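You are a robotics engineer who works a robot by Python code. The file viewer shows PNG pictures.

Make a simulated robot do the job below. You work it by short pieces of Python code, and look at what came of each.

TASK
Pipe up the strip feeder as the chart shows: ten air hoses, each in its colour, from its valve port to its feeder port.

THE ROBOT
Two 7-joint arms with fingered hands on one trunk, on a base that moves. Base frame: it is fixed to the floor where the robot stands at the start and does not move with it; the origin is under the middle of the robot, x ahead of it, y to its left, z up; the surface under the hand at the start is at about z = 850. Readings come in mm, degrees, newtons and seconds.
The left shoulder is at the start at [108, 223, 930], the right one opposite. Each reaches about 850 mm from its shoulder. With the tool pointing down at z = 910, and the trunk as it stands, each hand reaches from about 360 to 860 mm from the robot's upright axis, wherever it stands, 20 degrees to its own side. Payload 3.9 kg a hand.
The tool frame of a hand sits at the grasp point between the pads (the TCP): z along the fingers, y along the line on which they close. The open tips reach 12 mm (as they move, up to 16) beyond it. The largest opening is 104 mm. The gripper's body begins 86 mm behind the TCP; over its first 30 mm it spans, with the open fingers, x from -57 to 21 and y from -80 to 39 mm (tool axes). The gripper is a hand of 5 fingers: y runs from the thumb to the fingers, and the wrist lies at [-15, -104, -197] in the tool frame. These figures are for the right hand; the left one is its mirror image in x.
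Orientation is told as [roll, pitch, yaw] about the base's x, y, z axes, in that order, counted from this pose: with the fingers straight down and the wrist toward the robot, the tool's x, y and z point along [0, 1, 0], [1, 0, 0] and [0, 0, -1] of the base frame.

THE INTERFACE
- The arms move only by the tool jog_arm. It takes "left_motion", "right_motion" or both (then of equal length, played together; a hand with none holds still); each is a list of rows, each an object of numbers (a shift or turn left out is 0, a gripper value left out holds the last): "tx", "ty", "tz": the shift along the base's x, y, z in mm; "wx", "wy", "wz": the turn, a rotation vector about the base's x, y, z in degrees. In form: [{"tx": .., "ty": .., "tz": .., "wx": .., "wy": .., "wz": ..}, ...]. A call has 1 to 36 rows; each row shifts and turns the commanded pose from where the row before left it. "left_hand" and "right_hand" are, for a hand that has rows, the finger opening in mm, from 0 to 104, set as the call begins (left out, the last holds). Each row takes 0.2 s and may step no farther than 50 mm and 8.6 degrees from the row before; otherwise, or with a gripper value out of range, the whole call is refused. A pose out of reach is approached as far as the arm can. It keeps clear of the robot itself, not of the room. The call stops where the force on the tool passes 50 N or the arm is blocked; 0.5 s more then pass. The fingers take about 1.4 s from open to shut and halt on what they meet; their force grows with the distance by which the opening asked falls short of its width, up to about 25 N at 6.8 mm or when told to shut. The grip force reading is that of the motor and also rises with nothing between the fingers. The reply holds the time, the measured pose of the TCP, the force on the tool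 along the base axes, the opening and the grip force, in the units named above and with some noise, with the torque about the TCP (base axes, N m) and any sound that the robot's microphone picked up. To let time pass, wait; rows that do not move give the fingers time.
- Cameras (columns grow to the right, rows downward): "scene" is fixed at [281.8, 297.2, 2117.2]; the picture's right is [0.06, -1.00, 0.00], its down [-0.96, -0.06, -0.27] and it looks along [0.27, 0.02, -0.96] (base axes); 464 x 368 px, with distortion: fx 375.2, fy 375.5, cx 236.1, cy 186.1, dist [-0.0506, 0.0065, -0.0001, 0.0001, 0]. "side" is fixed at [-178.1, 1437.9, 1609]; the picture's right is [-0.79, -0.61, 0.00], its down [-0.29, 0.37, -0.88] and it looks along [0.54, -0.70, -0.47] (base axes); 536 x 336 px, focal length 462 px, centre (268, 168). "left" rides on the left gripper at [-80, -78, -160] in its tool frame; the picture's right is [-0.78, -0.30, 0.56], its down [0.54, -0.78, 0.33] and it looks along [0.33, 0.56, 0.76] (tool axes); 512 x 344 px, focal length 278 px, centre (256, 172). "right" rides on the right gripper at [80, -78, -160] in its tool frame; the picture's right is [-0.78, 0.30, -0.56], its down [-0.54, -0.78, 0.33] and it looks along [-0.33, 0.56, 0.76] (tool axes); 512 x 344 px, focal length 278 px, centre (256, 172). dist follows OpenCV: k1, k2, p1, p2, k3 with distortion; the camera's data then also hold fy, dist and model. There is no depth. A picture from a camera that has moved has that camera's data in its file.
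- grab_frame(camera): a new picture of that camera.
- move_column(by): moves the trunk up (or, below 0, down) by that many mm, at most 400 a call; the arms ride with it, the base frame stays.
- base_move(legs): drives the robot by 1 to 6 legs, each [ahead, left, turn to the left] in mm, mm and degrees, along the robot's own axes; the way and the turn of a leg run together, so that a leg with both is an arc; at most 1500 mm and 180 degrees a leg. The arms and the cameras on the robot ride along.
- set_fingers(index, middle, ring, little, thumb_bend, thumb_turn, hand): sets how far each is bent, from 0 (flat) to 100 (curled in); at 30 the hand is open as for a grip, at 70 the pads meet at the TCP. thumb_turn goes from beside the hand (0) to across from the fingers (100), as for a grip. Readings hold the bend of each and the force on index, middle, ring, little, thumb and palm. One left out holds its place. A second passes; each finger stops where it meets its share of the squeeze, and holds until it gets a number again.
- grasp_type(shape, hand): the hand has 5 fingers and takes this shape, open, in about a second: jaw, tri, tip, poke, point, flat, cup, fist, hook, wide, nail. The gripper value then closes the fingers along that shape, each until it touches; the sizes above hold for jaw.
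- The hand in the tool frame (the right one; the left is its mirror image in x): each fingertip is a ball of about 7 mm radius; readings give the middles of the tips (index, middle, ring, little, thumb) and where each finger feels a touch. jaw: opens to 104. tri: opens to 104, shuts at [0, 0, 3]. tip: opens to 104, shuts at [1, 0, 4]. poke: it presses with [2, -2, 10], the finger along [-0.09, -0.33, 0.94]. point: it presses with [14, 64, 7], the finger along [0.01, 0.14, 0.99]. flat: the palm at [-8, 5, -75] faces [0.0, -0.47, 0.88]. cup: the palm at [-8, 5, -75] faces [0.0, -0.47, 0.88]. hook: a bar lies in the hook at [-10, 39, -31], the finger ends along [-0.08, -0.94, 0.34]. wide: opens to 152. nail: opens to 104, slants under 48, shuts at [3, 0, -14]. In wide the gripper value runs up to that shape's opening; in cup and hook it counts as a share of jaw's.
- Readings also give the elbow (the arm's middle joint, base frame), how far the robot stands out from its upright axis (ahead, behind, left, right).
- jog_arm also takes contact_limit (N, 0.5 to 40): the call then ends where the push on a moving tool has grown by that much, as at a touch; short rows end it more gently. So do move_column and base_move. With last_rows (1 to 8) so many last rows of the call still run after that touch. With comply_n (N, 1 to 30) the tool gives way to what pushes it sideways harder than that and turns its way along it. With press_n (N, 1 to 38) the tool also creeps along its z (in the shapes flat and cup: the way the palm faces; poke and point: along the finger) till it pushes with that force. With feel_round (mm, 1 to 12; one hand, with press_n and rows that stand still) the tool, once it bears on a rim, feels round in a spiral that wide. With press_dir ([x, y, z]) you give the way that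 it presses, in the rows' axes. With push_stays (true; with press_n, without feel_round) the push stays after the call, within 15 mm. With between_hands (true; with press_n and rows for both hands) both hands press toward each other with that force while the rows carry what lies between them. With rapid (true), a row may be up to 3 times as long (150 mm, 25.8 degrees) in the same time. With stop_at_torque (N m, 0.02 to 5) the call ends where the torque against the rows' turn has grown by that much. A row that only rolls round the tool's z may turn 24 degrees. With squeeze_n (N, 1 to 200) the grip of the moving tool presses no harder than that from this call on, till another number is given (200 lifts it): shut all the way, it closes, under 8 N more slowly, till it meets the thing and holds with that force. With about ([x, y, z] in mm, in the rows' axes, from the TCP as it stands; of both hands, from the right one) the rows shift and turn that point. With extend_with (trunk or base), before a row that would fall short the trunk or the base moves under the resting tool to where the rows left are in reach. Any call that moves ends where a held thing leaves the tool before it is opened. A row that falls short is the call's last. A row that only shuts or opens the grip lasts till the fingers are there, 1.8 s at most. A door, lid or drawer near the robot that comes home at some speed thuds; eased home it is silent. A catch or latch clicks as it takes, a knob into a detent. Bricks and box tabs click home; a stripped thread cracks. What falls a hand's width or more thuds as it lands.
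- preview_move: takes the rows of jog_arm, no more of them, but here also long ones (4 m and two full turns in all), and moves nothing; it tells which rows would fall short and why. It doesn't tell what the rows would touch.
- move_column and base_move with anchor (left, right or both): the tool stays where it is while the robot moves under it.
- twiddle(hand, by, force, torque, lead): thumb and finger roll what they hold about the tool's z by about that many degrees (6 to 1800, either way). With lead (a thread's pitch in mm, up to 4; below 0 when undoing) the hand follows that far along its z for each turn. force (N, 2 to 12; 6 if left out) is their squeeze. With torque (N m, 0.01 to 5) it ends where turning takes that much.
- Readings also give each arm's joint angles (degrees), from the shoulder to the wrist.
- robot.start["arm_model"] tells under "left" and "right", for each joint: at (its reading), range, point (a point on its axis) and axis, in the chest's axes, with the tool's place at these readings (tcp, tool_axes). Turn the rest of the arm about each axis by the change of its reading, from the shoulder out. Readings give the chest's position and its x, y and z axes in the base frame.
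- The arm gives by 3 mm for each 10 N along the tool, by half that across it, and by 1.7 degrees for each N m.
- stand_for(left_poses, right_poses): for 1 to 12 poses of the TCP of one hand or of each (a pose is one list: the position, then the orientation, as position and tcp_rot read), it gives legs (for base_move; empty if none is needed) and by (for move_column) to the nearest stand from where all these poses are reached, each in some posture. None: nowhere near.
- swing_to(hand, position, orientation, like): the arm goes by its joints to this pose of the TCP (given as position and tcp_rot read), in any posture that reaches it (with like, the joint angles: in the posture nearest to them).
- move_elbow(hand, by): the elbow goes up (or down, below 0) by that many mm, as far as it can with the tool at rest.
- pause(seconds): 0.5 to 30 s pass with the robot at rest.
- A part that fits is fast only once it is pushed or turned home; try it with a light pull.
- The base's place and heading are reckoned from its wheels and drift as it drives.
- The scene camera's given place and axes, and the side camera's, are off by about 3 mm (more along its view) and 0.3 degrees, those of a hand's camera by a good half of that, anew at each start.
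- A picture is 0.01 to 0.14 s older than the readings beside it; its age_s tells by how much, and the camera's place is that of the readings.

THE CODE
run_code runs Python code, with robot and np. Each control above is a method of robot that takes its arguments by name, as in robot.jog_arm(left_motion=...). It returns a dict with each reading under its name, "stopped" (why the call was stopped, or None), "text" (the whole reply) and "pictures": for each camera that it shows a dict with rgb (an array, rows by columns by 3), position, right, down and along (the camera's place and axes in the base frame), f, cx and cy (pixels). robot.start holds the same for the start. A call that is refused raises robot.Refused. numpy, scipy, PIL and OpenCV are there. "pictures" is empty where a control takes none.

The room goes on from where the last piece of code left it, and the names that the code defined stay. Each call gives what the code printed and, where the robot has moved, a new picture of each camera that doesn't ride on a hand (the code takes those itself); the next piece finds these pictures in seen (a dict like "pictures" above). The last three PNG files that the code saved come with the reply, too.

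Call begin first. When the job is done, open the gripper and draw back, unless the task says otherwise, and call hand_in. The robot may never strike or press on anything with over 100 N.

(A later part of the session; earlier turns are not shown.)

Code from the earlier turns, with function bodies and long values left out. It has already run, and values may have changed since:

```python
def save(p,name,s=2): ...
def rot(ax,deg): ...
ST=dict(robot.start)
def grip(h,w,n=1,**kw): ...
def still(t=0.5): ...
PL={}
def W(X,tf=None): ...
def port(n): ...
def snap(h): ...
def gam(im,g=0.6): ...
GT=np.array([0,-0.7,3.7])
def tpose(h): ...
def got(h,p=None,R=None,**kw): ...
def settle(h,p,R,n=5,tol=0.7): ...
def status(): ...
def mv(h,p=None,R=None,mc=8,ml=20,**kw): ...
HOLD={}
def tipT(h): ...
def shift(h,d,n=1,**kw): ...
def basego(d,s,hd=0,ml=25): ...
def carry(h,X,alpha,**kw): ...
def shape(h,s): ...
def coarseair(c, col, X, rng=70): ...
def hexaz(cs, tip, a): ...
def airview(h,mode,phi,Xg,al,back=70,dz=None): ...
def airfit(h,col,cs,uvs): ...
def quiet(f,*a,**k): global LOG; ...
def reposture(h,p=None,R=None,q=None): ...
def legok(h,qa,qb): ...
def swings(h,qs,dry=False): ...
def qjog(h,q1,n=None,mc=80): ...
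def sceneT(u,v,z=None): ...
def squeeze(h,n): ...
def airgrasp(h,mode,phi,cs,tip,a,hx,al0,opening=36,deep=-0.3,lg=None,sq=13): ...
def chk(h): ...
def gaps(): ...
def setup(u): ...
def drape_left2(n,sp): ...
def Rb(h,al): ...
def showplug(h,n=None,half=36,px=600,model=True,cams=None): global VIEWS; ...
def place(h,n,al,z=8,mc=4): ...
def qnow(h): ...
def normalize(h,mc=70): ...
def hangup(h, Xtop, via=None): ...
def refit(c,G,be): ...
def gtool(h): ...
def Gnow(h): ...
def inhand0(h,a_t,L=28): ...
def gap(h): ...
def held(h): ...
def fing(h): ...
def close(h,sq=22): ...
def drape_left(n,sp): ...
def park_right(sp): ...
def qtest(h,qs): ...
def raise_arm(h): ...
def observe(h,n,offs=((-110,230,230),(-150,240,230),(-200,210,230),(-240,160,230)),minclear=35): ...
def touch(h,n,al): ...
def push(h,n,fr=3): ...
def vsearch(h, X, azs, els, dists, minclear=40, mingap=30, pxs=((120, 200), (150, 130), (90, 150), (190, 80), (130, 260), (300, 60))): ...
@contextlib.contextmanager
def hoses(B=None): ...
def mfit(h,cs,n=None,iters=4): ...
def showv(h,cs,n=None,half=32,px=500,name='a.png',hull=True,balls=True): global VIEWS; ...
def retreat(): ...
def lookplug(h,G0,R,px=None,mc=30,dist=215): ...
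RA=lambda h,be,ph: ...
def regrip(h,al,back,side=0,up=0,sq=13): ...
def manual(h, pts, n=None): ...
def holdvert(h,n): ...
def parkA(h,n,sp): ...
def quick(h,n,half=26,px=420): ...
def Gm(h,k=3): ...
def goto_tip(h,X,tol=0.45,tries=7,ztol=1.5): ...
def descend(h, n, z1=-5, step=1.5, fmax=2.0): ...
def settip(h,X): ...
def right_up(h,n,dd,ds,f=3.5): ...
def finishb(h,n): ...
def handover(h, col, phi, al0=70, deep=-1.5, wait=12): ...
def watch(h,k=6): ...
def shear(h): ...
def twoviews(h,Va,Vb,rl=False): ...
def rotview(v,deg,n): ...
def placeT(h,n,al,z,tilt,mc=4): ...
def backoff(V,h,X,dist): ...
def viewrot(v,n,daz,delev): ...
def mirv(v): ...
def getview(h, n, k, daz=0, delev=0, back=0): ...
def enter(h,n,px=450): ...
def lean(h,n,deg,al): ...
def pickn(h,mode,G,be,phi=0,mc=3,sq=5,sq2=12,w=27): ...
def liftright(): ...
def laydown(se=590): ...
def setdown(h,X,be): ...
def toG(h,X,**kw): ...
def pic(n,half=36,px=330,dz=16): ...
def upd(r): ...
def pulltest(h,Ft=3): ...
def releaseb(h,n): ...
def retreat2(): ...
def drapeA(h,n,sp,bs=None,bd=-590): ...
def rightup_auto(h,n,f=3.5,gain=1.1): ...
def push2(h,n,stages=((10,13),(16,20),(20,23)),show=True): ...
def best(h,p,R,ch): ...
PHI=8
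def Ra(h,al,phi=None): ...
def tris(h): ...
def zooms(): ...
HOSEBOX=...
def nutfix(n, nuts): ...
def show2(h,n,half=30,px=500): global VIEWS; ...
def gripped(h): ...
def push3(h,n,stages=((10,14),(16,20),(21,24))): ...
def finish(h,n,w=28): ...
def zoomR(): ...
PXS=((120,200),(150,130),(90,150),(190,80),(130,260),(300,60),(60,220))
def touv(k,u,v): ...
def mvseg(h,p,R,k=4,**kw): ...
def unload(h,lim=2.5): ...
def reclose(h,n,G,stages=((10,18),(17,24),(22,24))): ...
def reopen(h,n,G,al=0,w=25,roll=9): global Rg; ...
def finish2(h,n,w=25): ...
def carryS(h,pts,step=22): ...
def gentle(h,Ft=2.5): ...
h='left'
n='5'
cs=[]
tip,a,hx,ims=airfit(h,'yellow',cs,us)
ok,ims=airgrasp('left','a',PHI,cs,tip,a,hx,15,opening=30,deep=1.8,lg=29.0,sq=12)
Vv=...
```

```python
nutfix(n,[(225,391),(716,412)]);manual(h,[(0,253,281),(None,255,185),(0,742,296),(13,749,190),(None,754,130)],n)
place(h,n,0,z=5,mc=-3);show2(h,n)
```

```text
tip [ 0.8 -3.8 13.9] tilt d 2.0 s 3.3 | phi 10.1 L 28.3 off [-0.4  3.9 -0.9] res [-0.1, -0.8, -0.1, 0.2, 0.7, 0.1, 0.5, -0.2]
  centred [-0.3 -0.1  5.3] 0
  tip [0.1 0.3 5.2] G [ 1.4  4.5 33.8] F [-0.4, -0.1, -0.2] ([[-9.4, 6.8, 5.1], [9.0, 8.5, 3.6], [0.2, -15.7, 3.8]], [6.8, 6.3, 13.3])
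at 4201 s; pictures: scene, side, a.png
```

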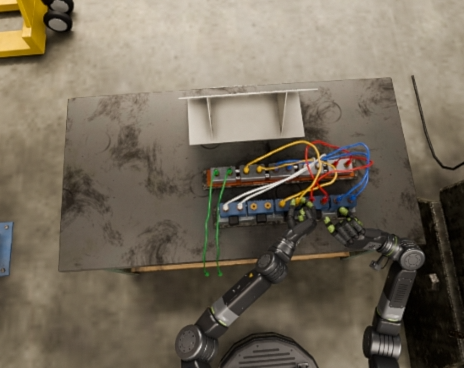

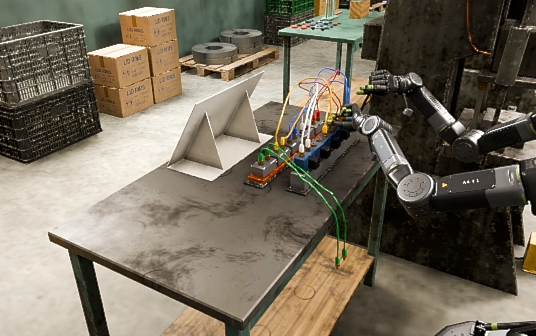

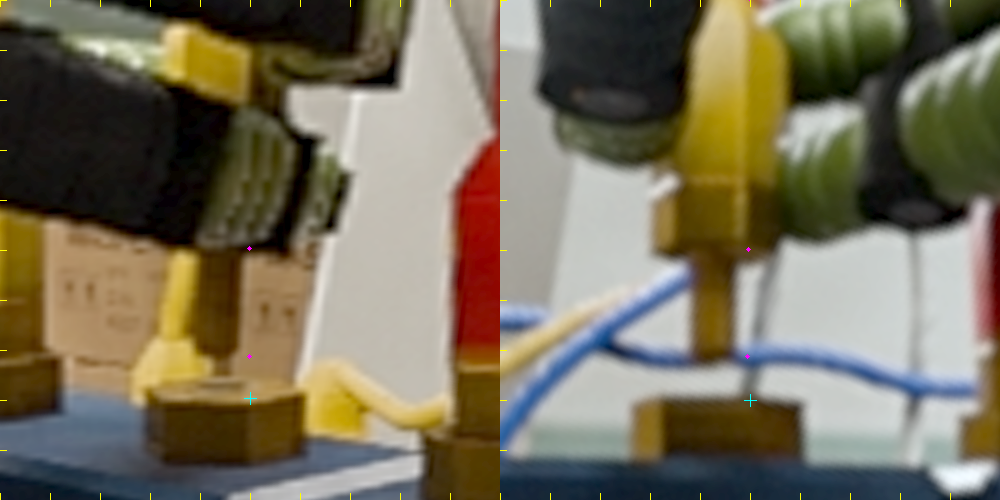

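```python
settip(h,PL[n]+[-0.4,1.1,4.4])
shift(h,[0.4,-1.1,-1.8],2,contact_limit=2.5)
r=shift(h,[0,0,-9],9,contact_limit=2.5);print(r['stopped']);show2(h,n)
```

```text
stopped in row 9 (left hand): the force on the tool changed by as much as was asked; the commanded pose now lies on the row's line, as far along as the tool got
  tip [-1.4 -1.3 -2.4] G [ 0.8  2.5 26.9] F [-0.4, -0.2, 0.7] ([[-8.9, 6.4, 5.5], [9.7, 7.2, 3.2], [-0.4, -15.7, 4.4]], [6.3, 7.1, 14.5])
at 4204 s; pictures: scene, side, a.png
```

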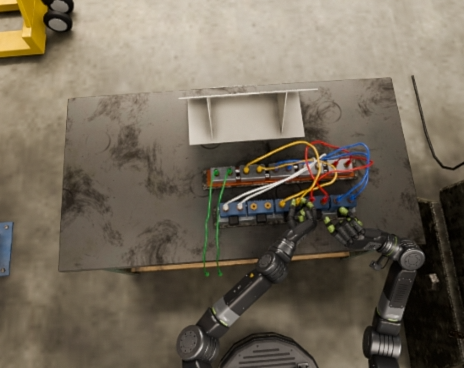

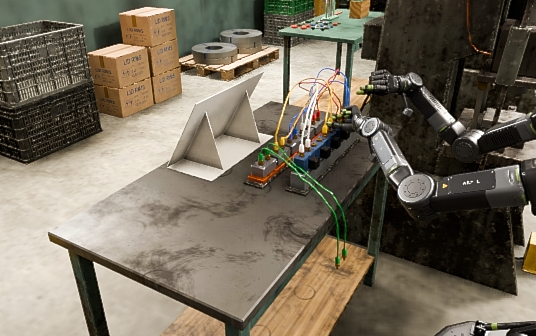

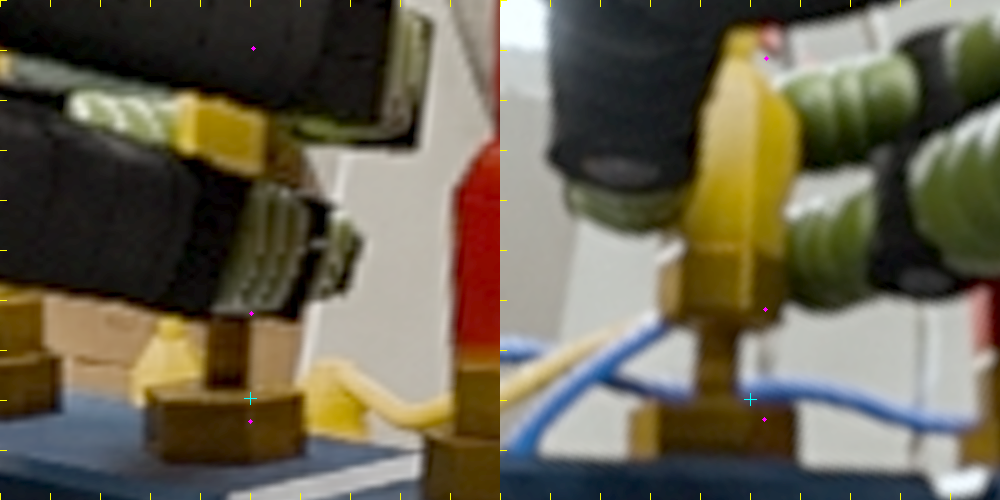

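```python
settip(h,PL[n]+[0,0,-3.5]);ok=push3(h,n,stages=((10,16),(13,18)));print(ok)
if not ok and gripped(h) and (tipT(h)-PL[n])[2]<-7.5: reopen(h,n,np.array([0.0,5.0,23.0]),al=0,w=24)
```

```text
press 10 [ 0.6 -0.9 -8.9] [-0.2, 1.3, 6.8] ([[-8.4, 6.6, 3.4], [9.8, 7.8, 3.7], [0.7, -15.8, 2.6]], [7.9, 10.3, 18.6])
  press 13 [  0.6  -1.2 -10.2] [0.3, 0.8, 12.5] ([[-9.0, 5.8, 3.9], [7.4, 7.7, 4.5], [2.5, -16.0, 3.6]], [8.7, 9.9, 20.6])
   []
  tip [  0.7  -1.1 -10.7] G [ 0.6  1.8 20.9] F [0.1, 3.0, 11.8] ([[-9.0, 5.8, 3.9], [9.3, 7.9, 3.7], [2.3, -16.1, 3.7]], [8.7, 9.6, 21.5])
False
[0.1, -0.1, 1.8] [ 0.3  2.8 22.6]
  tip [ 1.   3.2 -8.3] G [-0.4  5.1 22.6] F [-0.2, 0.3, 0.7] ([[-8.8, 19.5, 4.0], [9.5, 19.1, 3.9], [-0.1, -20.7, 2.4]], [0.1, 0.0, 0.0])
at 4219 s; pictures: scene, side, a.png
```

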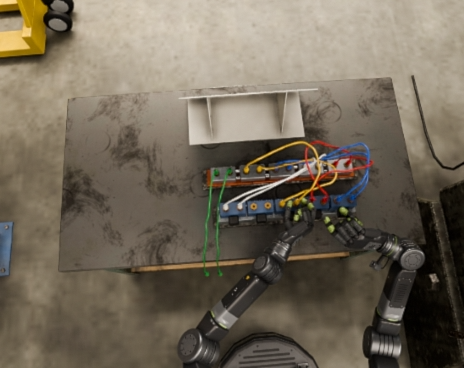

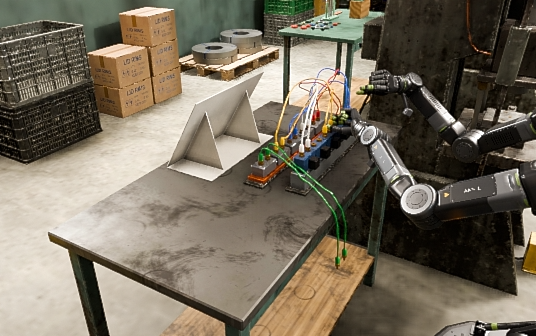

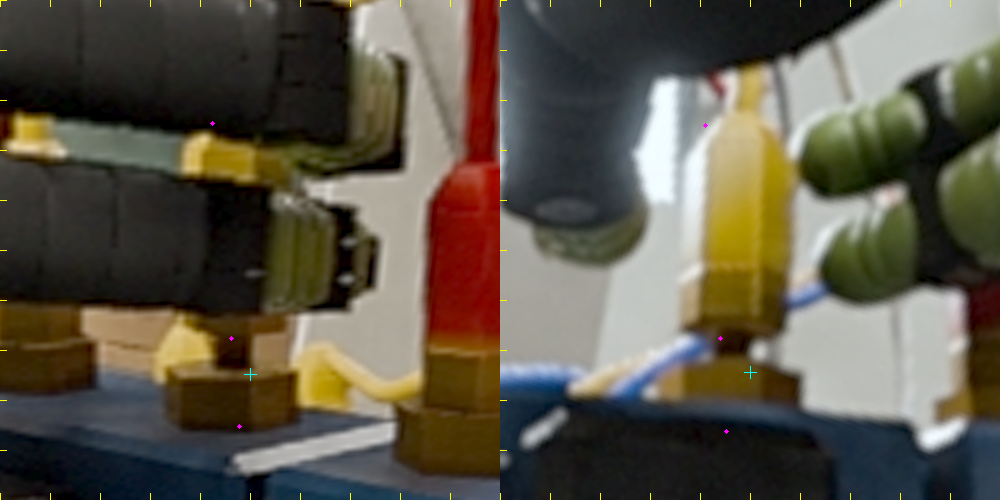

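```python
ok=reclose(h,n,np.array([-0.5,3.9,25.6]),stages=((12,24),(23,24)));print(ok)
if ok: gentle(h);finish2(h,n,w=24);zooms()
```

```text
gap 24.6 gf 8.9 ff [6.0, 2.9, 0.0, 0.0, 7.9, 0.0] tips [-8.8, 10.2, 5.9] [8.5, 12.1, 2.6] [-0.3, -13.4, 2.9] G [  0.1 -16.8 993.2] F [0.4, -1.5, 1.2]
  press 12 [ -0.1   1.6 -13.3] [1.2, 0.1, 8.6] ([[-2.0, 9.2, 5.0], [9.7, 11.1, 4.2], [3.2, -11.7, 1.8]], [16.1, 12.4, 24.3])
  press 23 [  0.7  -2.  -23.5] [1.9, -0.6, 18.9] ([[-7.7, 9.0, 4.0], [10.0, 12.3, 4.3], [8.0, -11.0, 1.3]], [12.3, 11.1, 22.6])
   ['heard: snap']
  tip [  0.7  -2.  -23.5] G [ 0.   3.4 13.1] F [1.2, 0.7, 17.2] ([[-7.7, 9.0, 4.0], [10.0, 12.3, 4.3], [8.0, -11.0, 1.3]], [12.2, 11.1, 22.6])
True
  pull F -3.9 dz 3.0
  back [1.4, -2.0, 5.7]
  open F [0.5, 0.5, -0.1] [0.0, 0.0, 0.0]
   None [1.1, 0.0, -0.4]
   None [-1.2, -0.6, -0.5]
at 4258 s; pictures: scene, side, a.png, z.png
```

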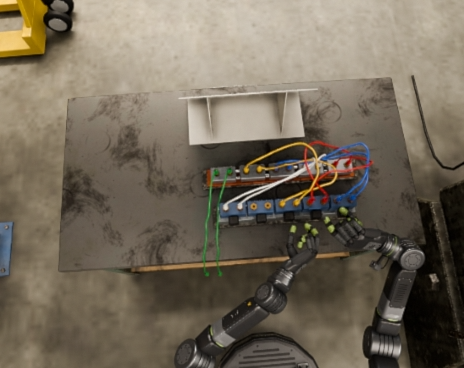

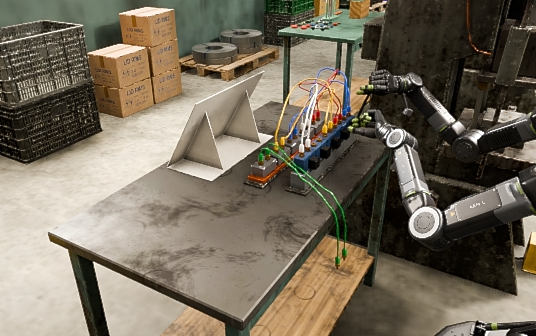

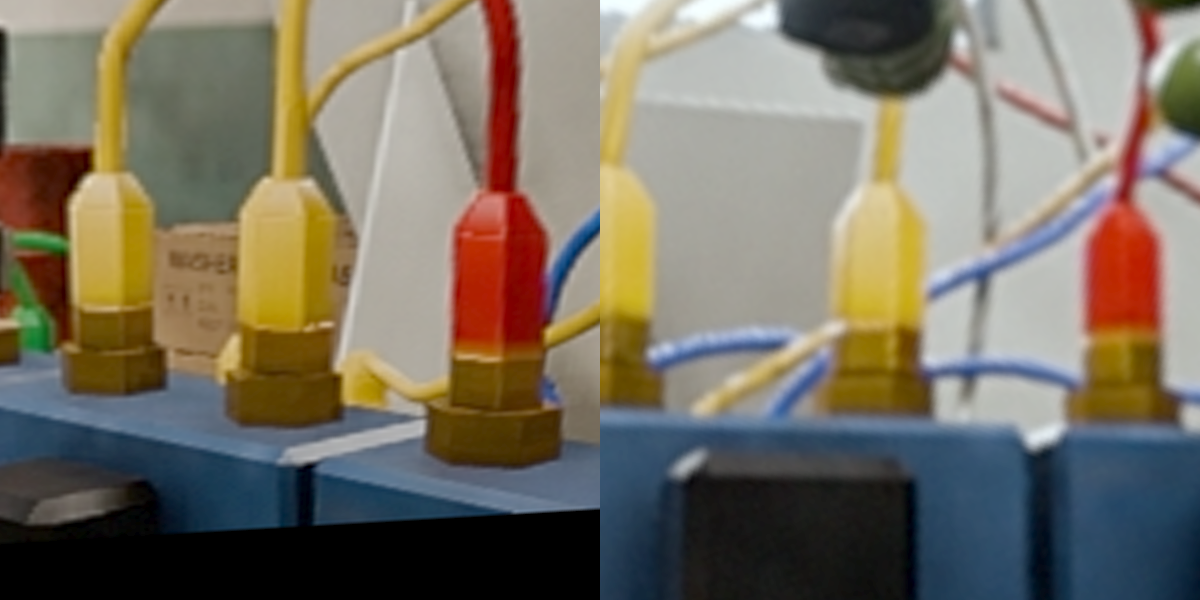

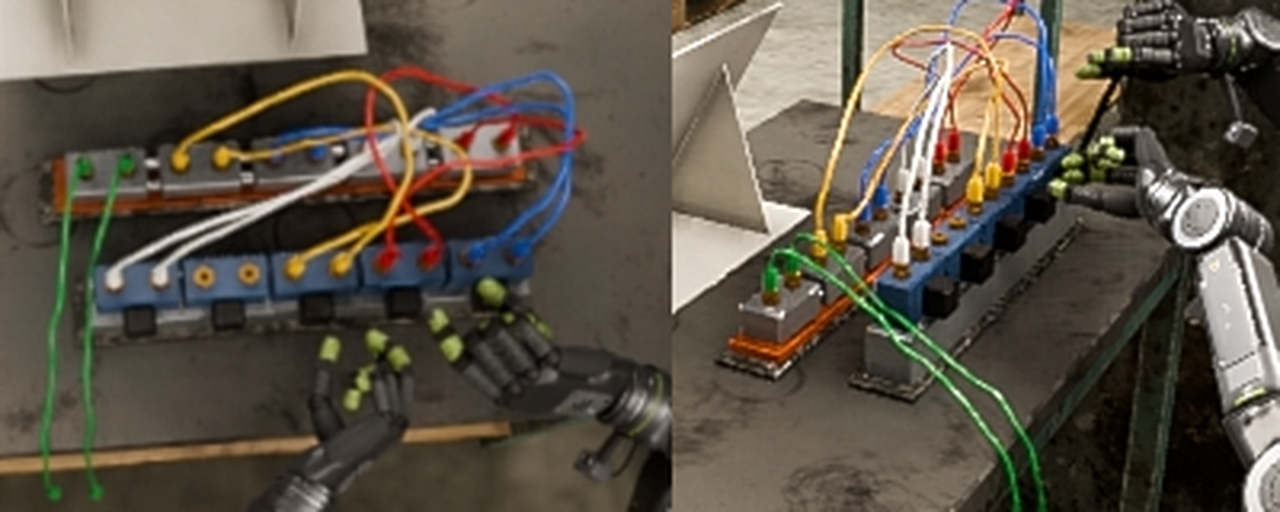

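```python
mv('right',[-200,-160,1130],step=30);mv('right',[-260,-200,1130],step=30)
mv('left',[-190,20,1040],step=30);mv('left',[-275,70,1020],Ra('left',0,35),step=30)
basego(-730,250)
h='left';n='8'
mv('left',[-285,255,850],Ra('left',5,20),step=30)
Xg=np.array([-175,243,690.]);cs=[]
for al in (0,40):
    airview(h,'a',PHI,Xg,al,back=75);still(2);cs.append(snap(h));print(qnow(h).round())
us=[coarseair(c,'green',W(Xg),rng=25)[0] for c in cs]
tip,a,hx,ims=airfit(h,'green',cs,us)
save(np.hstack(ims),'a.png',1);save(np.hstack([gam(c['rgb'],0.75) for c in cs]),'b.png',1.3);status()
```

```text
base [-730.   250.2    0.6] up 168.0
[  6.  13. -41.  93. -48.  -3. -26.]
[ 38.  -4. -89.  69. -51. -80.  18.]
  air G [-186.4  240.5  685.6] axis [-0.05, -0.01, -1.0] tri [0.0, 0.0] hex 44 (2.7)
left [-234.5  192.1  721. ] elbow [-518.4  431.9  852.2] hand (80.0, 'apron', 0) links (266, 'table', 7) q [ 38  -4 -89  69 -51 -80  18]
right [-268.2  -14.6 1128.5] elbow [-548.5 -123.8  874.5] hand (254.4, 'sol', 5) links (299, 'table', 6) q [ 31  26  28 112 110 -80 -94]
at 4277 s; pictures: scene, side, a.png, b.png
```

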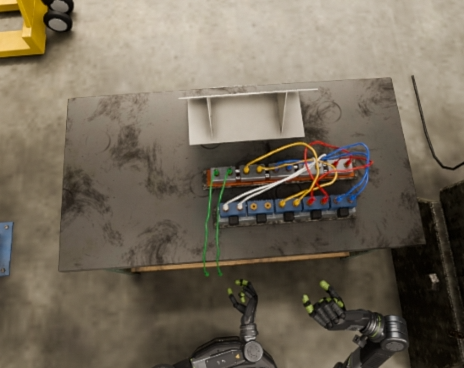

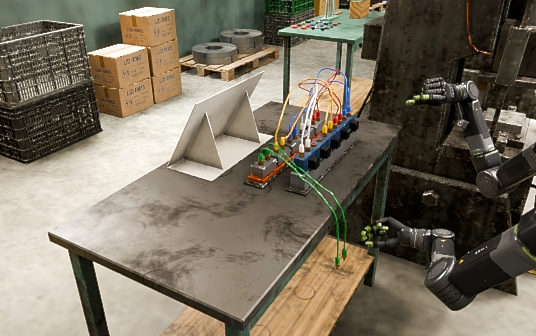

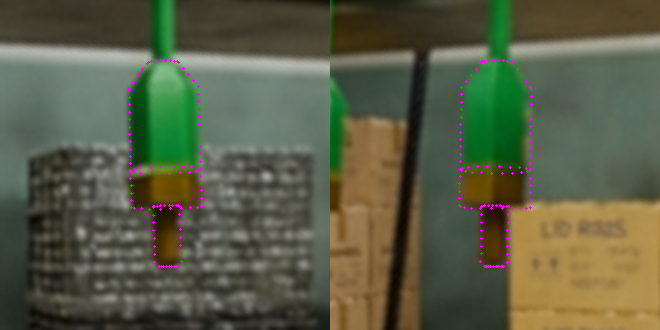

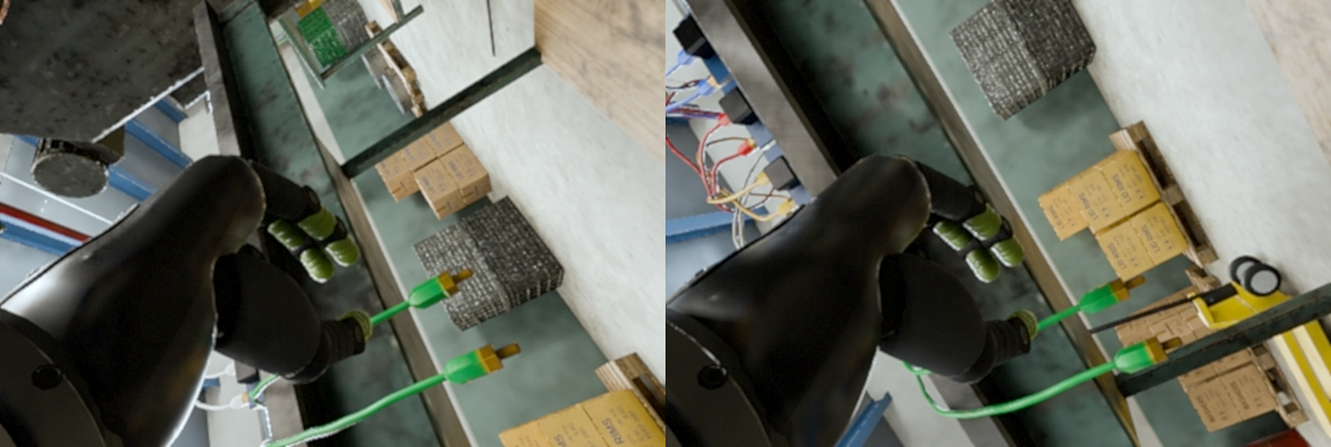

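```python
ok,ims=airgrasp('left','a',PHI,cs,tip,a,hx,15,opening=34,deep=1.8,lg=29.0,sq=12)
save(np.hstack(ims),'a.png',1);print(ok,Gnow(h))
if ok:
    carryS(h,[((-215,240,770),14),((-230,245,900),12),((-200,250,1020),10),((-110,260,1140),5),((-20,240,1220),0)])
    basego(-722,190);chk(h)
    carryS(h,[((0,130,1220),0),((-45,110,1170),0),((-48,110,1100),0),((-42,110,1045),0)],step=18)
zooms()
```

```text
al 14 correction [ 0.4 -0.3 -1.6]
  gap 24.3 gf 11.6 ff [6.6, 5.0, 0.0, 0.0, 11.4, 0.0] tips [-9.1, 8.3, 4.5] [9.0, 10.5, 4.3] [-0.2, -14.9, 2.9] G [-185.2  244.8  683.2] F [0.5, 0.5, 1.0]
True [-185.2  244.8  683.2]
(-215, 240, 770) [ 0.6 -0.3 -0.4] (244, 'table', 7) [ 49.  22. -95.  97. -47. -59.  17.]
left t 4291.2 p [293.6, 352.0, 897.1] rpy [81.9, 0.2, -71.0] F [0.0, 0.0, 0.4] w 7.6 gf 12.7 q [59.8, 27.3, -91.3, 118.3, -28.5, -65.5, 2.2] stop None
   err 4.1 mm 0.4 deg
(-230, 245, 900) [0.  0.  0.4] (259, 'table', 0) [ 60.  27. -91. 118. -28. -66.   2.]
(-200, 250, 1020) [ 0.6 -0.9  0.1] (261, 'table', 0) [ 75.  29. -83. 124.  -5. -66.  -6.]
(-110, 260, 1140) [-0.4  0.4 -1.1] (312, 'table', 0) [ 93.  31. -78. 107.  23. -47. -17.]
(-20, 240, 1220) [-0.4  0.6 -0.8] (327, 'plug10', 7) [107.  22. -84.  78.  53. -27. -40.]
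base [-722.   188.6    0.7] up 168.0
(0, 130, 1220) [ 0.3  0.8 -0.1] (282, 'plug10', 7) [107.  13. -84.  69.  51. -27. -39.]
(-45, 110, 1170) [-0.6  0.9 -0.5] (274, 'plug10', 7) [ 98.  15. -79.  84.  30. -37. -25.]
(-48, 110, 1100) [ 0.  -0.6 -1.3] (230, 'sol', 7) [ 89.  16. -78.  87.  19. -35. -22.]
(-42, 110, 1045) [-0.1 -0.1  0.2] (195, 'sol', 7) [ 82.  15. -79.  85.  11. -32. -19.]
at 4304 s; pictures: scene, side, a.png, z.png
```

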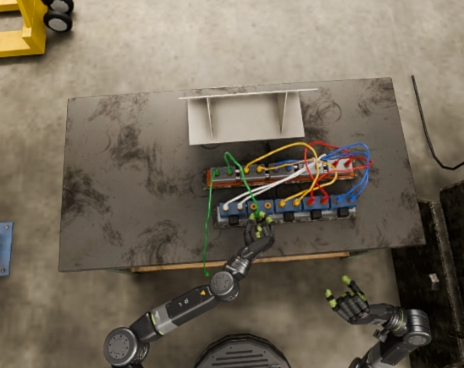

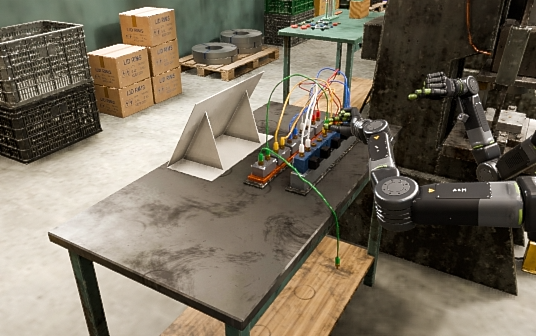

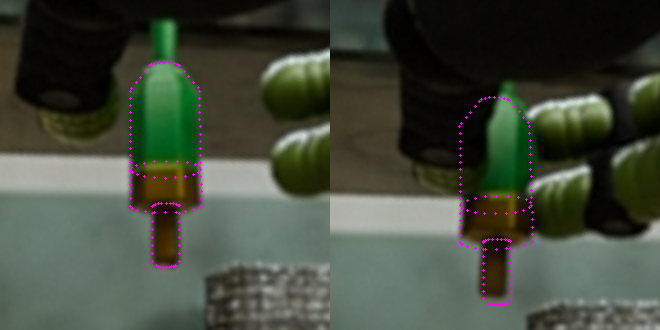

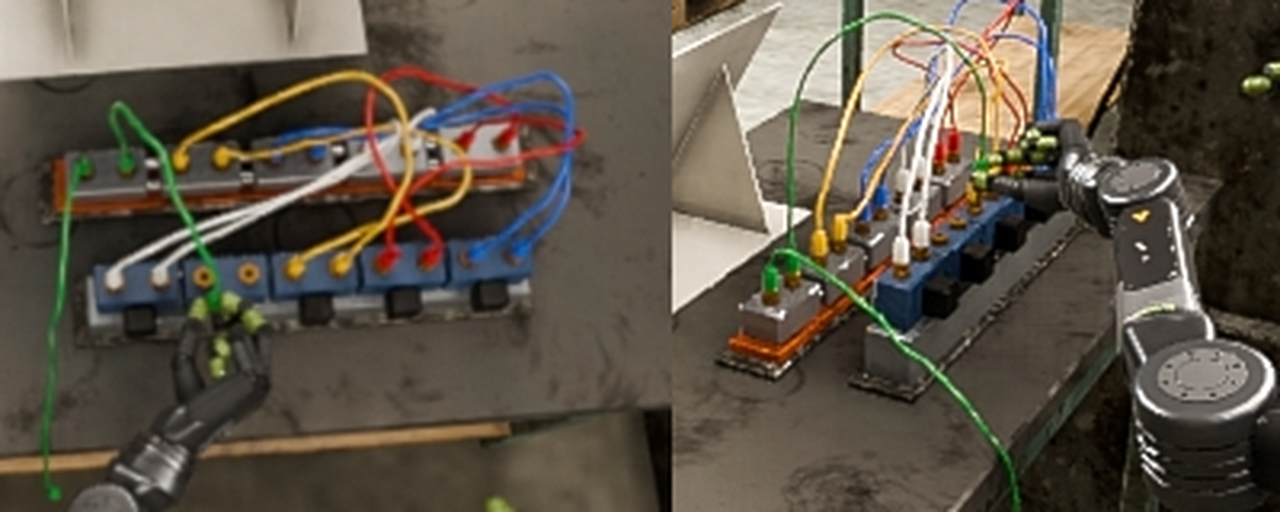

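```python
carry(h,PL[n]+[0,0,14],0,step=10,mc=2);chk(h)
with hoses(): Vv=vsearch('right',PL[n]+[0,0,10],(44,38,50,32),(7,10,4),(250,280,310,340),minclear=24,pxs=PXS)
with hoses(): mvseg('right',*Vv,k=3,step=25)
show2(h,n)
```

```text
view right 280 44 7 (60, 220) -90 tcp [ -68.7   32.  1102.4] (44.0, 'loop', 5) 37 (146, 'sol', 7) [  52.   13.    6.   78.   96.  -71. -116.]
right t 4308.0 p [362.2, 81.8, 1120.8] rpy [-81.4, -30.4, 125.4] F [0.7, -0.5, -0.2] w 60.0 gf 0.1 q [36.9, 22.1, 18.9, 104.8, 103.1, -76.0, -99.7] stop None
   err 4.1 mm 0.1 deg
  seg (249, 'table', 6) [  37   22   19  105  103  -76 -100]
  seg (201, 'sol', 7) [  44   18   12   93   99  -74 -107]
right t 4310.9 p [485.9, 167.2, 1103.6] rpy [-81.4, -30.4, 125.4] F [1.0, -0.7, 0.4] w 60.0 gf 0.0 q [52.7, 13.3, 6.4, 77.0, 95.7, -71.2, -116.1] stop None
   err 4.3 mm 0.2 deg
  seg (145, 'sol', 7) [  53   13    6   77   96  -71 -116]
  tip [-0.2  1.2 13.9] G [-0.9  0.3 43.2] F [0.4, 0.6, -0.4] ([[-10.8, 9.1, 4.4], [7.7, 10.3, 3.4], [-0.2, -13.3, 2.5]], [6.0, 5.8, 11.5])
at 4311 s; pictures: scene, side, a.png
```

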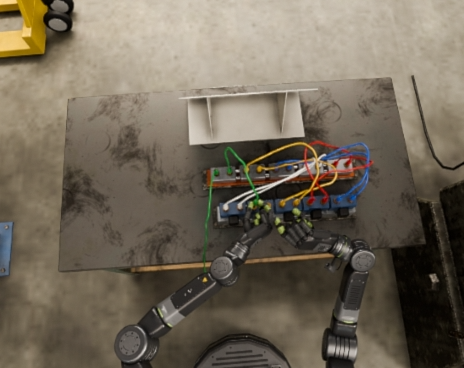

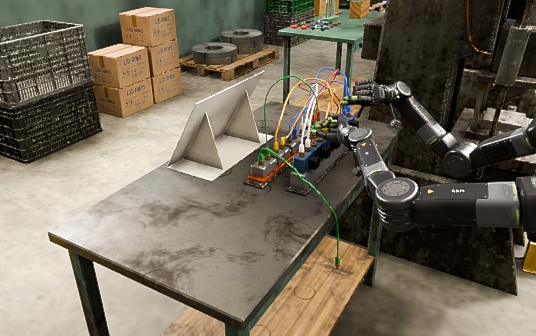

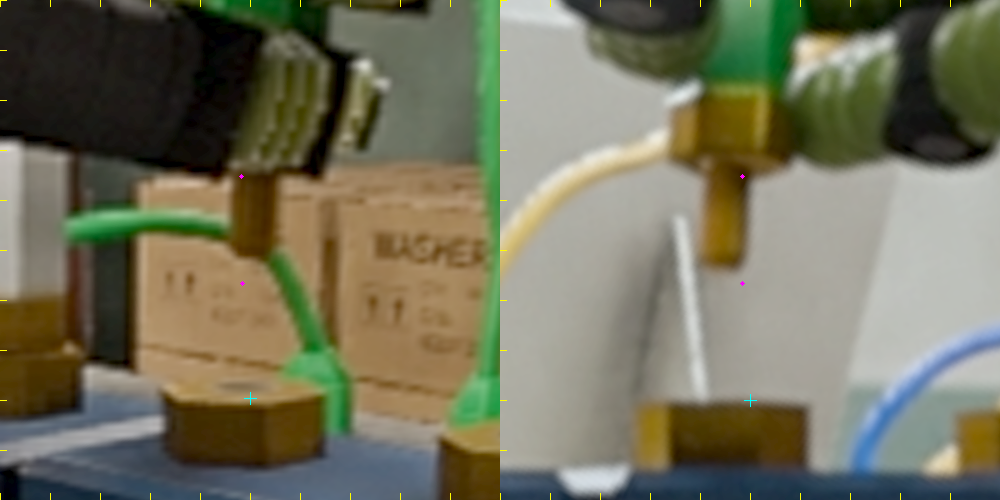

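```python
nutfix(n,[(244,390),(723,404)]);manual(h,[(0,252,256),(None,255,180),(0,722,266),(13,728,163),(None,733,100)],n)
place(h,n,0,z=5,mc=-3);show2(h,n)
```

```text
tip [ 1.  -0.4 16.4] tilt d 1.3 s 3.3 | phi 9.0 L 26.7 off [0.1 2.2 1.3] res [0.1, -0.5, -0.3, 0.1, 0.6, 0.1, -0.1, -0.1]
  centred [ 0.1 -0.5  4.9] 1
  tip [ 0.1 -0.6  4.9] G [-1.2  1.5 31.6] F [-0.4, -1.3, -1.2] ([[-10.8, 9.1, 4.4], [7.7, 10.3, 3.4], [-0.2, -13.3, 2.5]], [5.8, 5.5, 11.3])
at 4313 s; pictures: scene, side, a.png
```

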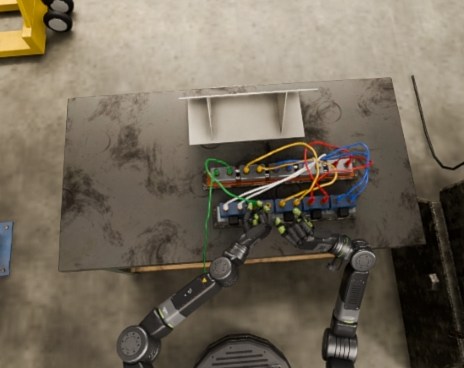

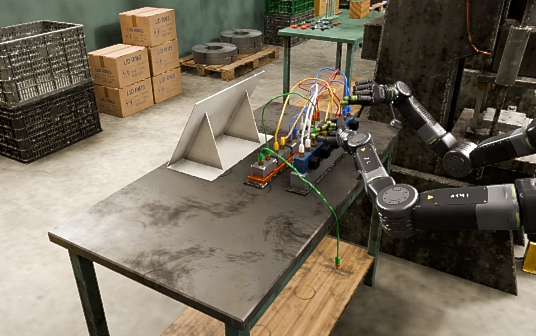

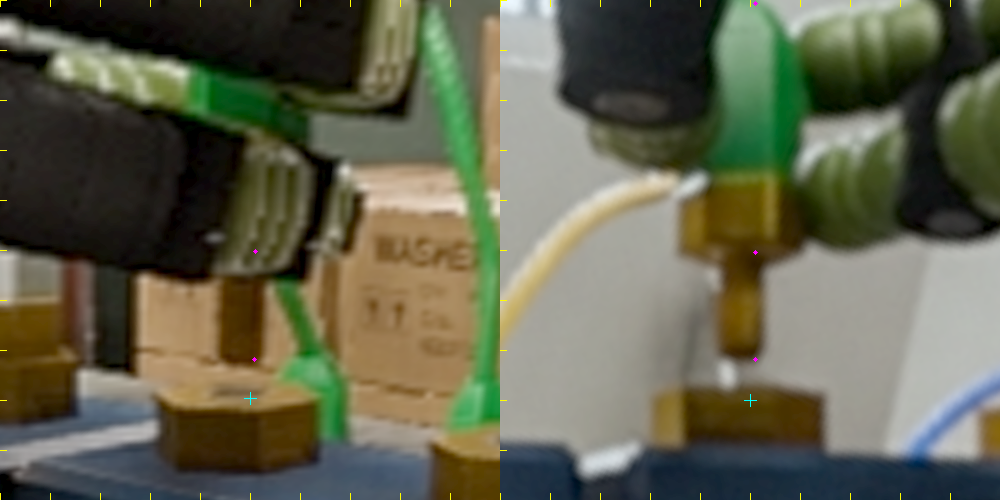

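```python
settip(h,PL[n]+[0.2,-0.4,3.9])
r=shift(h,[-0.2,0.4,-10.5],10,contact_limit=2.5);print(r['stopped']);show2(h,n)
```

```text
stopped in row 9 (left hand): the force on the tool changed by as much as was asked; the commanded pose now lies on the row's line, as far along as the tool got
  tip [-0.5 -1.5 -4. ] G [-1.7  1.7 24.1] F [0.0, 0.0, -0.5] ([[-9.0, 7.6, 4.1], [7.7, 10.3, 3.4], [-0.1, -15.1, 2.9]], [5.4, 5.5, 11.6])
at 4317 s; pictures: scene, side, a.png
```

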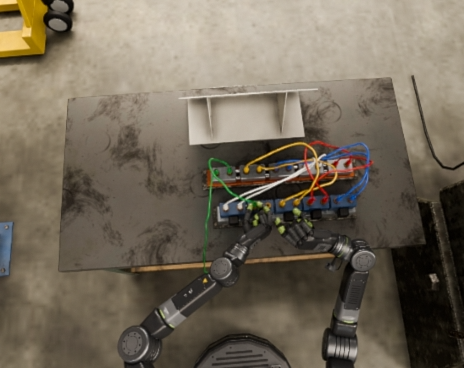

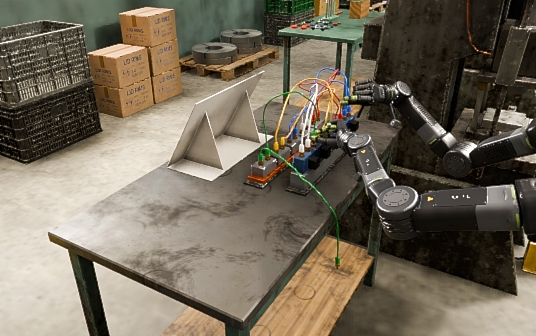

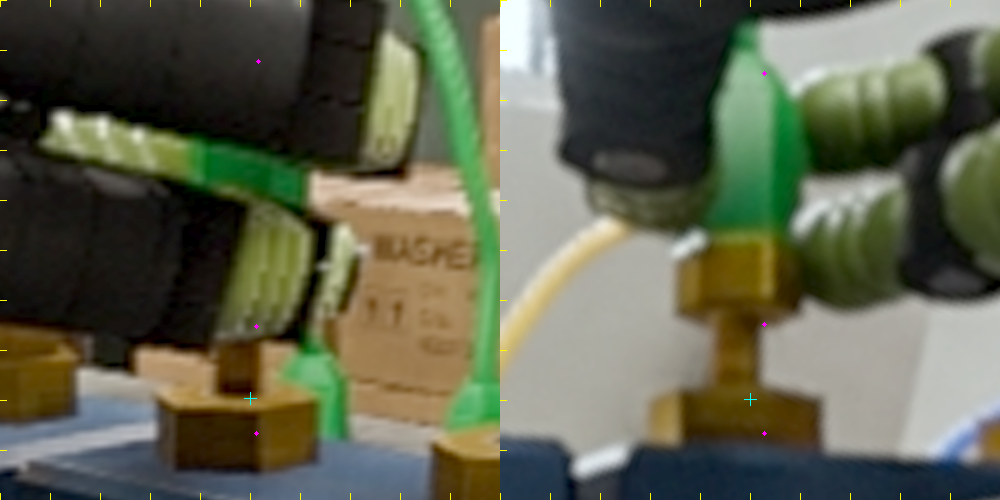

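```python
settip(h,PL[n]+[0,0,-4]);ok=push3(h,n,stages=((10,16),(13,18)));print(ok)
if not ok and gripped(h) and (tipT(h)-PL[n])[2]<-7.5: reopen(h,n,np.array([-2.0,3.0,23.5]),al=0,w=24)
```

```text
press 10 [-0.9 -0.8 -9.3] [-1.1, 1.8, 7.8] ([[-9.7, 8.8, 4.6], [8.7, 9.9, 3.1], [0.5, -15.4, 2.9]], [7.2, 7.5, 16.3])
  press 13 [ -1.1   0.1 -10.4] [-2.1, 1.2, 12.5] ([[-8.5, 8.6, 3.7], [8.6, 9.3, 3.3], [2.3, -14.5, 2.5]], [9.0, 7.6, 18.5])
   []
  tip [ -1.2   0.1 -10.6] G [-3.3  1.6 19.1] F [-2.2, 0.9, 11.9] ([[-8.5, 8.6, 3.7], [8.6, 9.3, 3.3], [2.3, -14.5, 2.5]], [8.9, 7.5, 18.5])
False
[-1.2, 2.1, 2.1] [-1.7  2.1 20.5]
  tip [ 1.3  2.3 -5.6] G [-1.1  4.3 22.9] F [0.3, -0.5, -0.3] ([[-9.0, 18.6, 3.7], [8.9, 19.6, 3.1], [-0.1, -20.1, 3.2]], [0.0, 0.0, 0.0])
at 4331 s; pictures: scene, side, a.png
```

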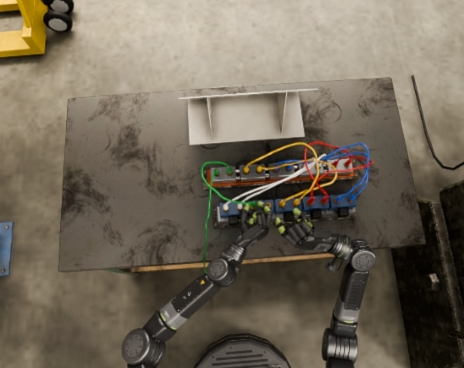

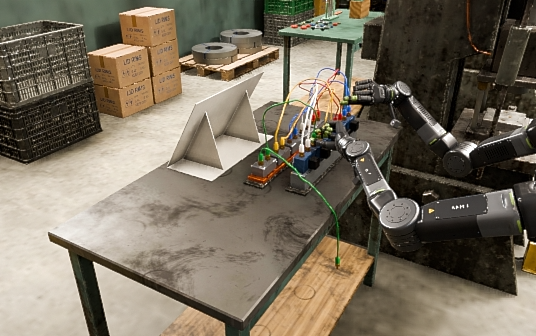

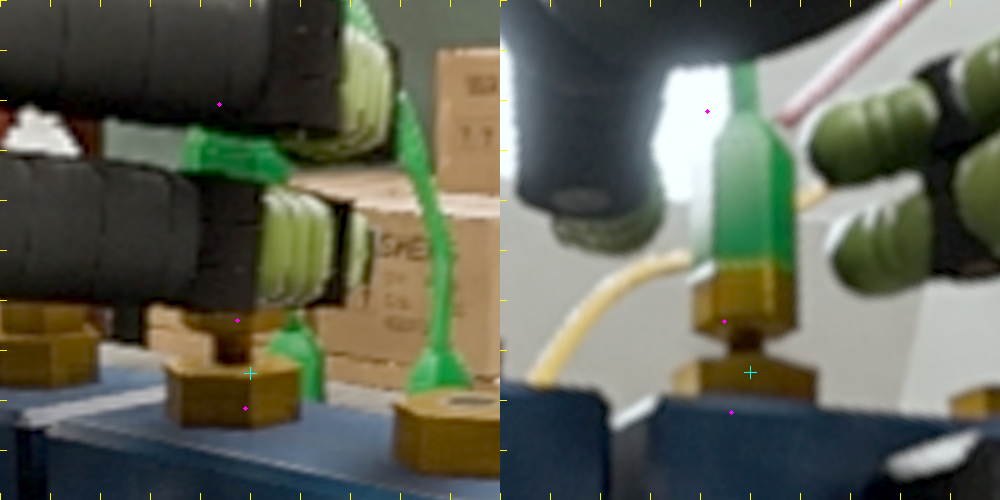

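```python
ok=reclose(h,n,np.array([-1.8,3.8,24.0]),stages=((12,24),(23,24)));print(ok)
if ok: gentle(h);finish2(h,n,w=24);zooms()
```

```text
gap 23.1 gf 12.2 ff [6.9, 3.9, 0.1, 0.1, 10.7, 0.0] tips [-9.3, 9.2, 4.2] [9.1, 10.7, 3.7] [-0.3, -13.1, 3.0] G [ -2.8 113.3 994.9] F [-1.5, 0.1, 0.4]
  press 12 [ -2.1  -2.1 -10.7] [-5.0, -1.4, 11.9] ([[-13.7, 4.9, 2.6], [10.6, 10.2, 3.0], [0.9, -9.8, 1.5]], [12.5, 13.0, 20.6])
  press 23 [ -6.3  -2.9 -17.7] [-7.7, -2.8, 15.7] ([[-11.3, 0.2, 2.3], [10.4, 11.0, 4.0], [7.7, -8.5, 1.1]], [23.5, 11.5, 18.4])
   []
  tip [ -5.3  -1.9 -22.1] G [-10.3   0.6  13.9] F [-11.3, -0.8, 11.0] ([[-7.4, 0.1, 2.5], [5.3, 7.4, 1.9], [5.1, -3.5, 0.2]], [15.6, 0.0, 21.3])
False
at 4340 s; pictures: scene, side, a.png
```

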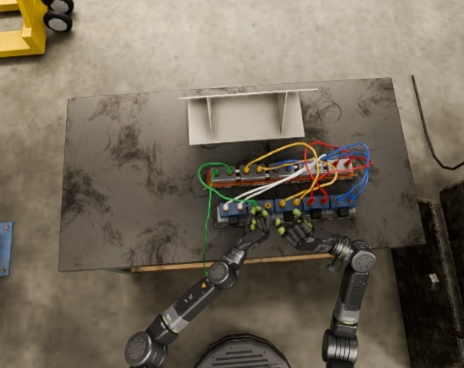

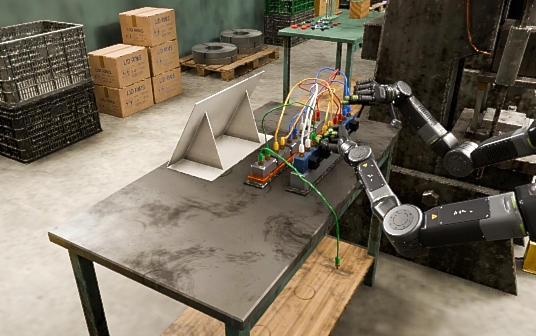

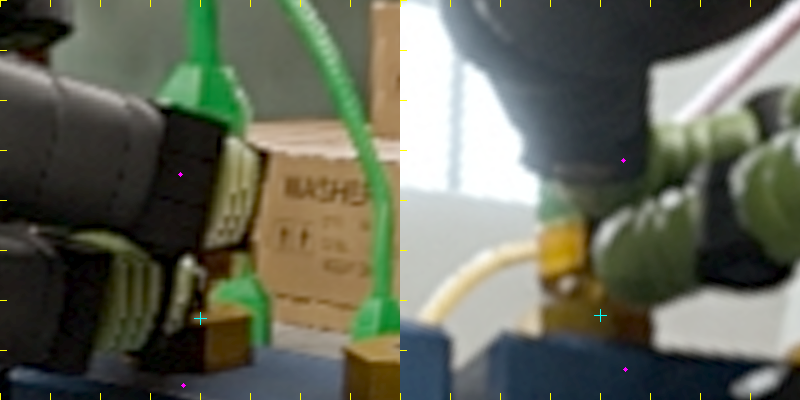

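```python
shift(h,[-5,0,5],3);print(ST[h+'_force'])
grip(h,25,3);still(1);print(ST[h+'_force'],Gnow(h)-PL[n])
G1=PL[n]+[-8,4,24];got(h,G1-Rg@GT,Rg,step=4,ang=2)
G1=PL[n]+[1,4,24];got(h,G1-Rg@GT,Rg,step=3,ang=2);settle(h,G1-Rg@GT,Rg,n=3,tol=0.7)
show2(h,n,half=36)
```

```text
[-6.7, -1.0, 3.2]
[0.5, -0.1, 0.1] [-11.1   1.5  12. ]
left t 4346.9 p [531.4, 256.7, 993.8] rpy [82.0, -9.2, -82.5] F [-0.9, -0.3, -0.2] w 24.1 gf 0.0 q [68.0, 10.5, -66.4, 72.5, -3.3, -18.2, -16.2] stop None
   err 4.4 mm 0.3 deg
  tip [ 3.6  0.  -9.7] G [ 0.5  2.  24.1] F [-0.6, 0.2, 0.3] ([[-9.1, 19.3, 3.8], [9.5, 19.2, 4.1], [-0.2, -20.5, 2.7]], [0.0, 0.1, 0.1])
at 4350 s; pictures: scene, side, a.png
```

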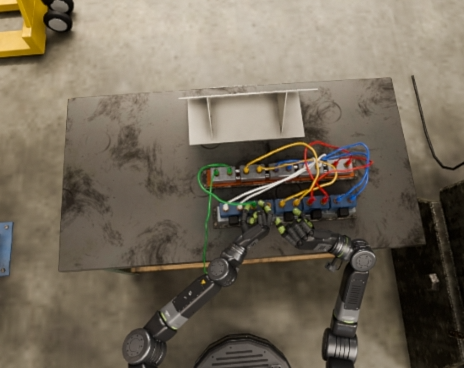

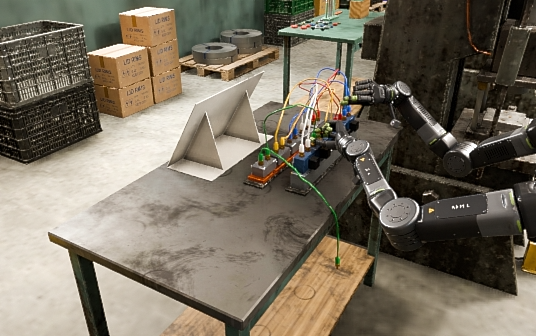

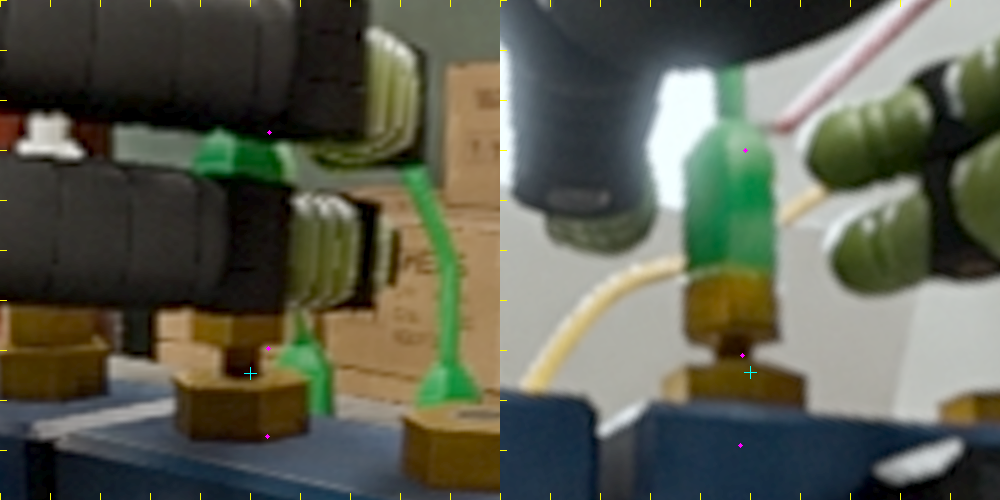

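```python
G1=PL[n]+[1.0,3.3,24.0];got(h,G1-Rg@GT,Rg,step=3,ang=2);settle(h,G1-Rg@GT,Rg,n=3,tol=0.6)
quiet(close,h,12);squeeze(h,12);fing(h);squeeze(h,20);fing(h)
p_,R_=tpose(h);HOLD[h]=(R_.T@(PL[n]+[0,0,-9.5]-p_),R_.T@np.array([0,0,-1.]))
show2(h,n,half=36)
```

```text
gap 24.9 gf 5.2 ff [2.2, 5.1, 0.0, 0.0, 4.3, 0.0] tips [-7.8, 10.2, 4.2] [8.6, 11.3, 4.7] [-0.1, -14.1, 3.1] G [  0.5 113.6 995.7] F [-0.3, -1.7, 1.6]
  gap 24.8 gf 4.2 ff [2.1, 4.9, 0.0, 0.0, 4.3, 0.0] tips [-9.5, 9.8, 3.6] [8.8, 11.6, 3.2] [-0.1, -14.1, 3.1] G [ -0.1 113.7 995.5] F [-0.9, -1.7, 0.8]
  tip [ 0.   0.2 -9.7] G [-0.1  3.8 24.3] F [-0.5, -1.0, 0.9] ([[-9.5, 9.8, 3.6], [8.8, 11.6, 3.2], [-0.1, -14.1, 3.1]], [2.2, 4.2, 4.5])
at 4357 s; pictures: scene, side, a.png
```

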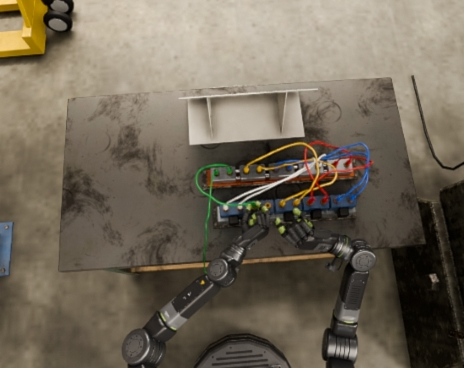

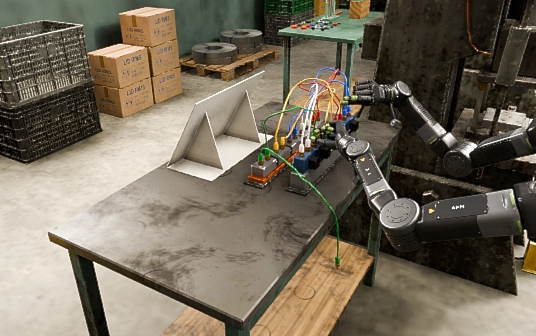

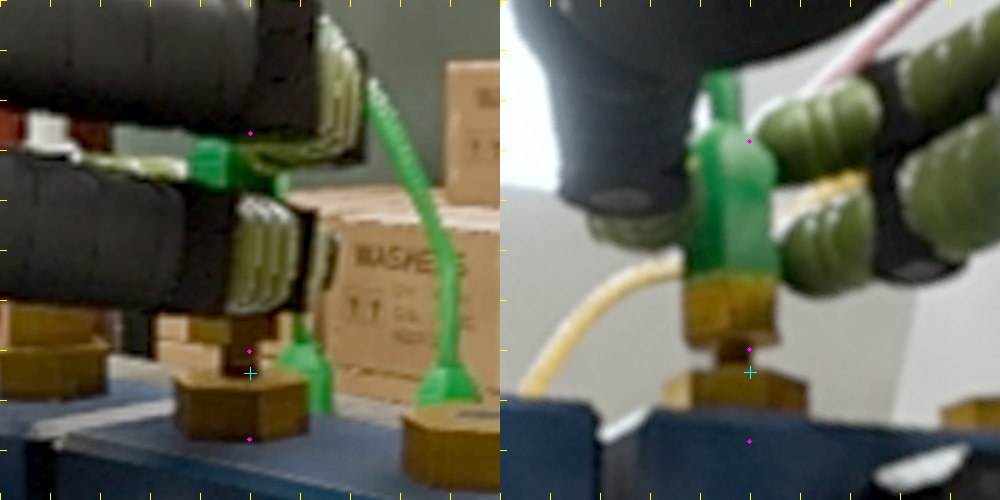

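```python
grip(h,25,3);still(1)
cs=[snap('right'),snap('left')];print(hexaz(cs[1:],port(n)+[0,0,-8.5],np.array([0,0,-1.])))
def turnto(h,n,G,al0,al1,roll=9):
    global Rg
    for al in np.linspace(al0,al1,4)[1:]:
        Rg=rot('z',al)@rot('x',-roll if h=='left' else roll)@Ra(h,0);G1=PL[n]+G;got(h,G1-Rg@GT,Rg,step=4,ang=3)
    settle(h,G1-Rg@GT,Rg,n=3,tol=0.7)
turnto(h,n,np.array([1.0,3.0,24.0]),0,-24);print(qnow(h).round(),ST[h+'_force'])
show2(h,n,half=36)
```

```text
(np.float64(34.0), np.float64(2.554280990483683))
[ 84.  14. -89.  55.   9.  22.  -6.] [-6.8, -9.5, 0.4]
  tip [ -1.6  -0.4 -10.1] G [-0.7  1.4 23.9] F [-5.6, -10.5, 0.4] ([[-9.2, 18.8, 4.0], [7.5, 19.2, 3.6], [-0.1, -19.1, 2.8]], [0.0, 0.0, 11.7])
at 4365 s; pictures: scene, side, a.png
```

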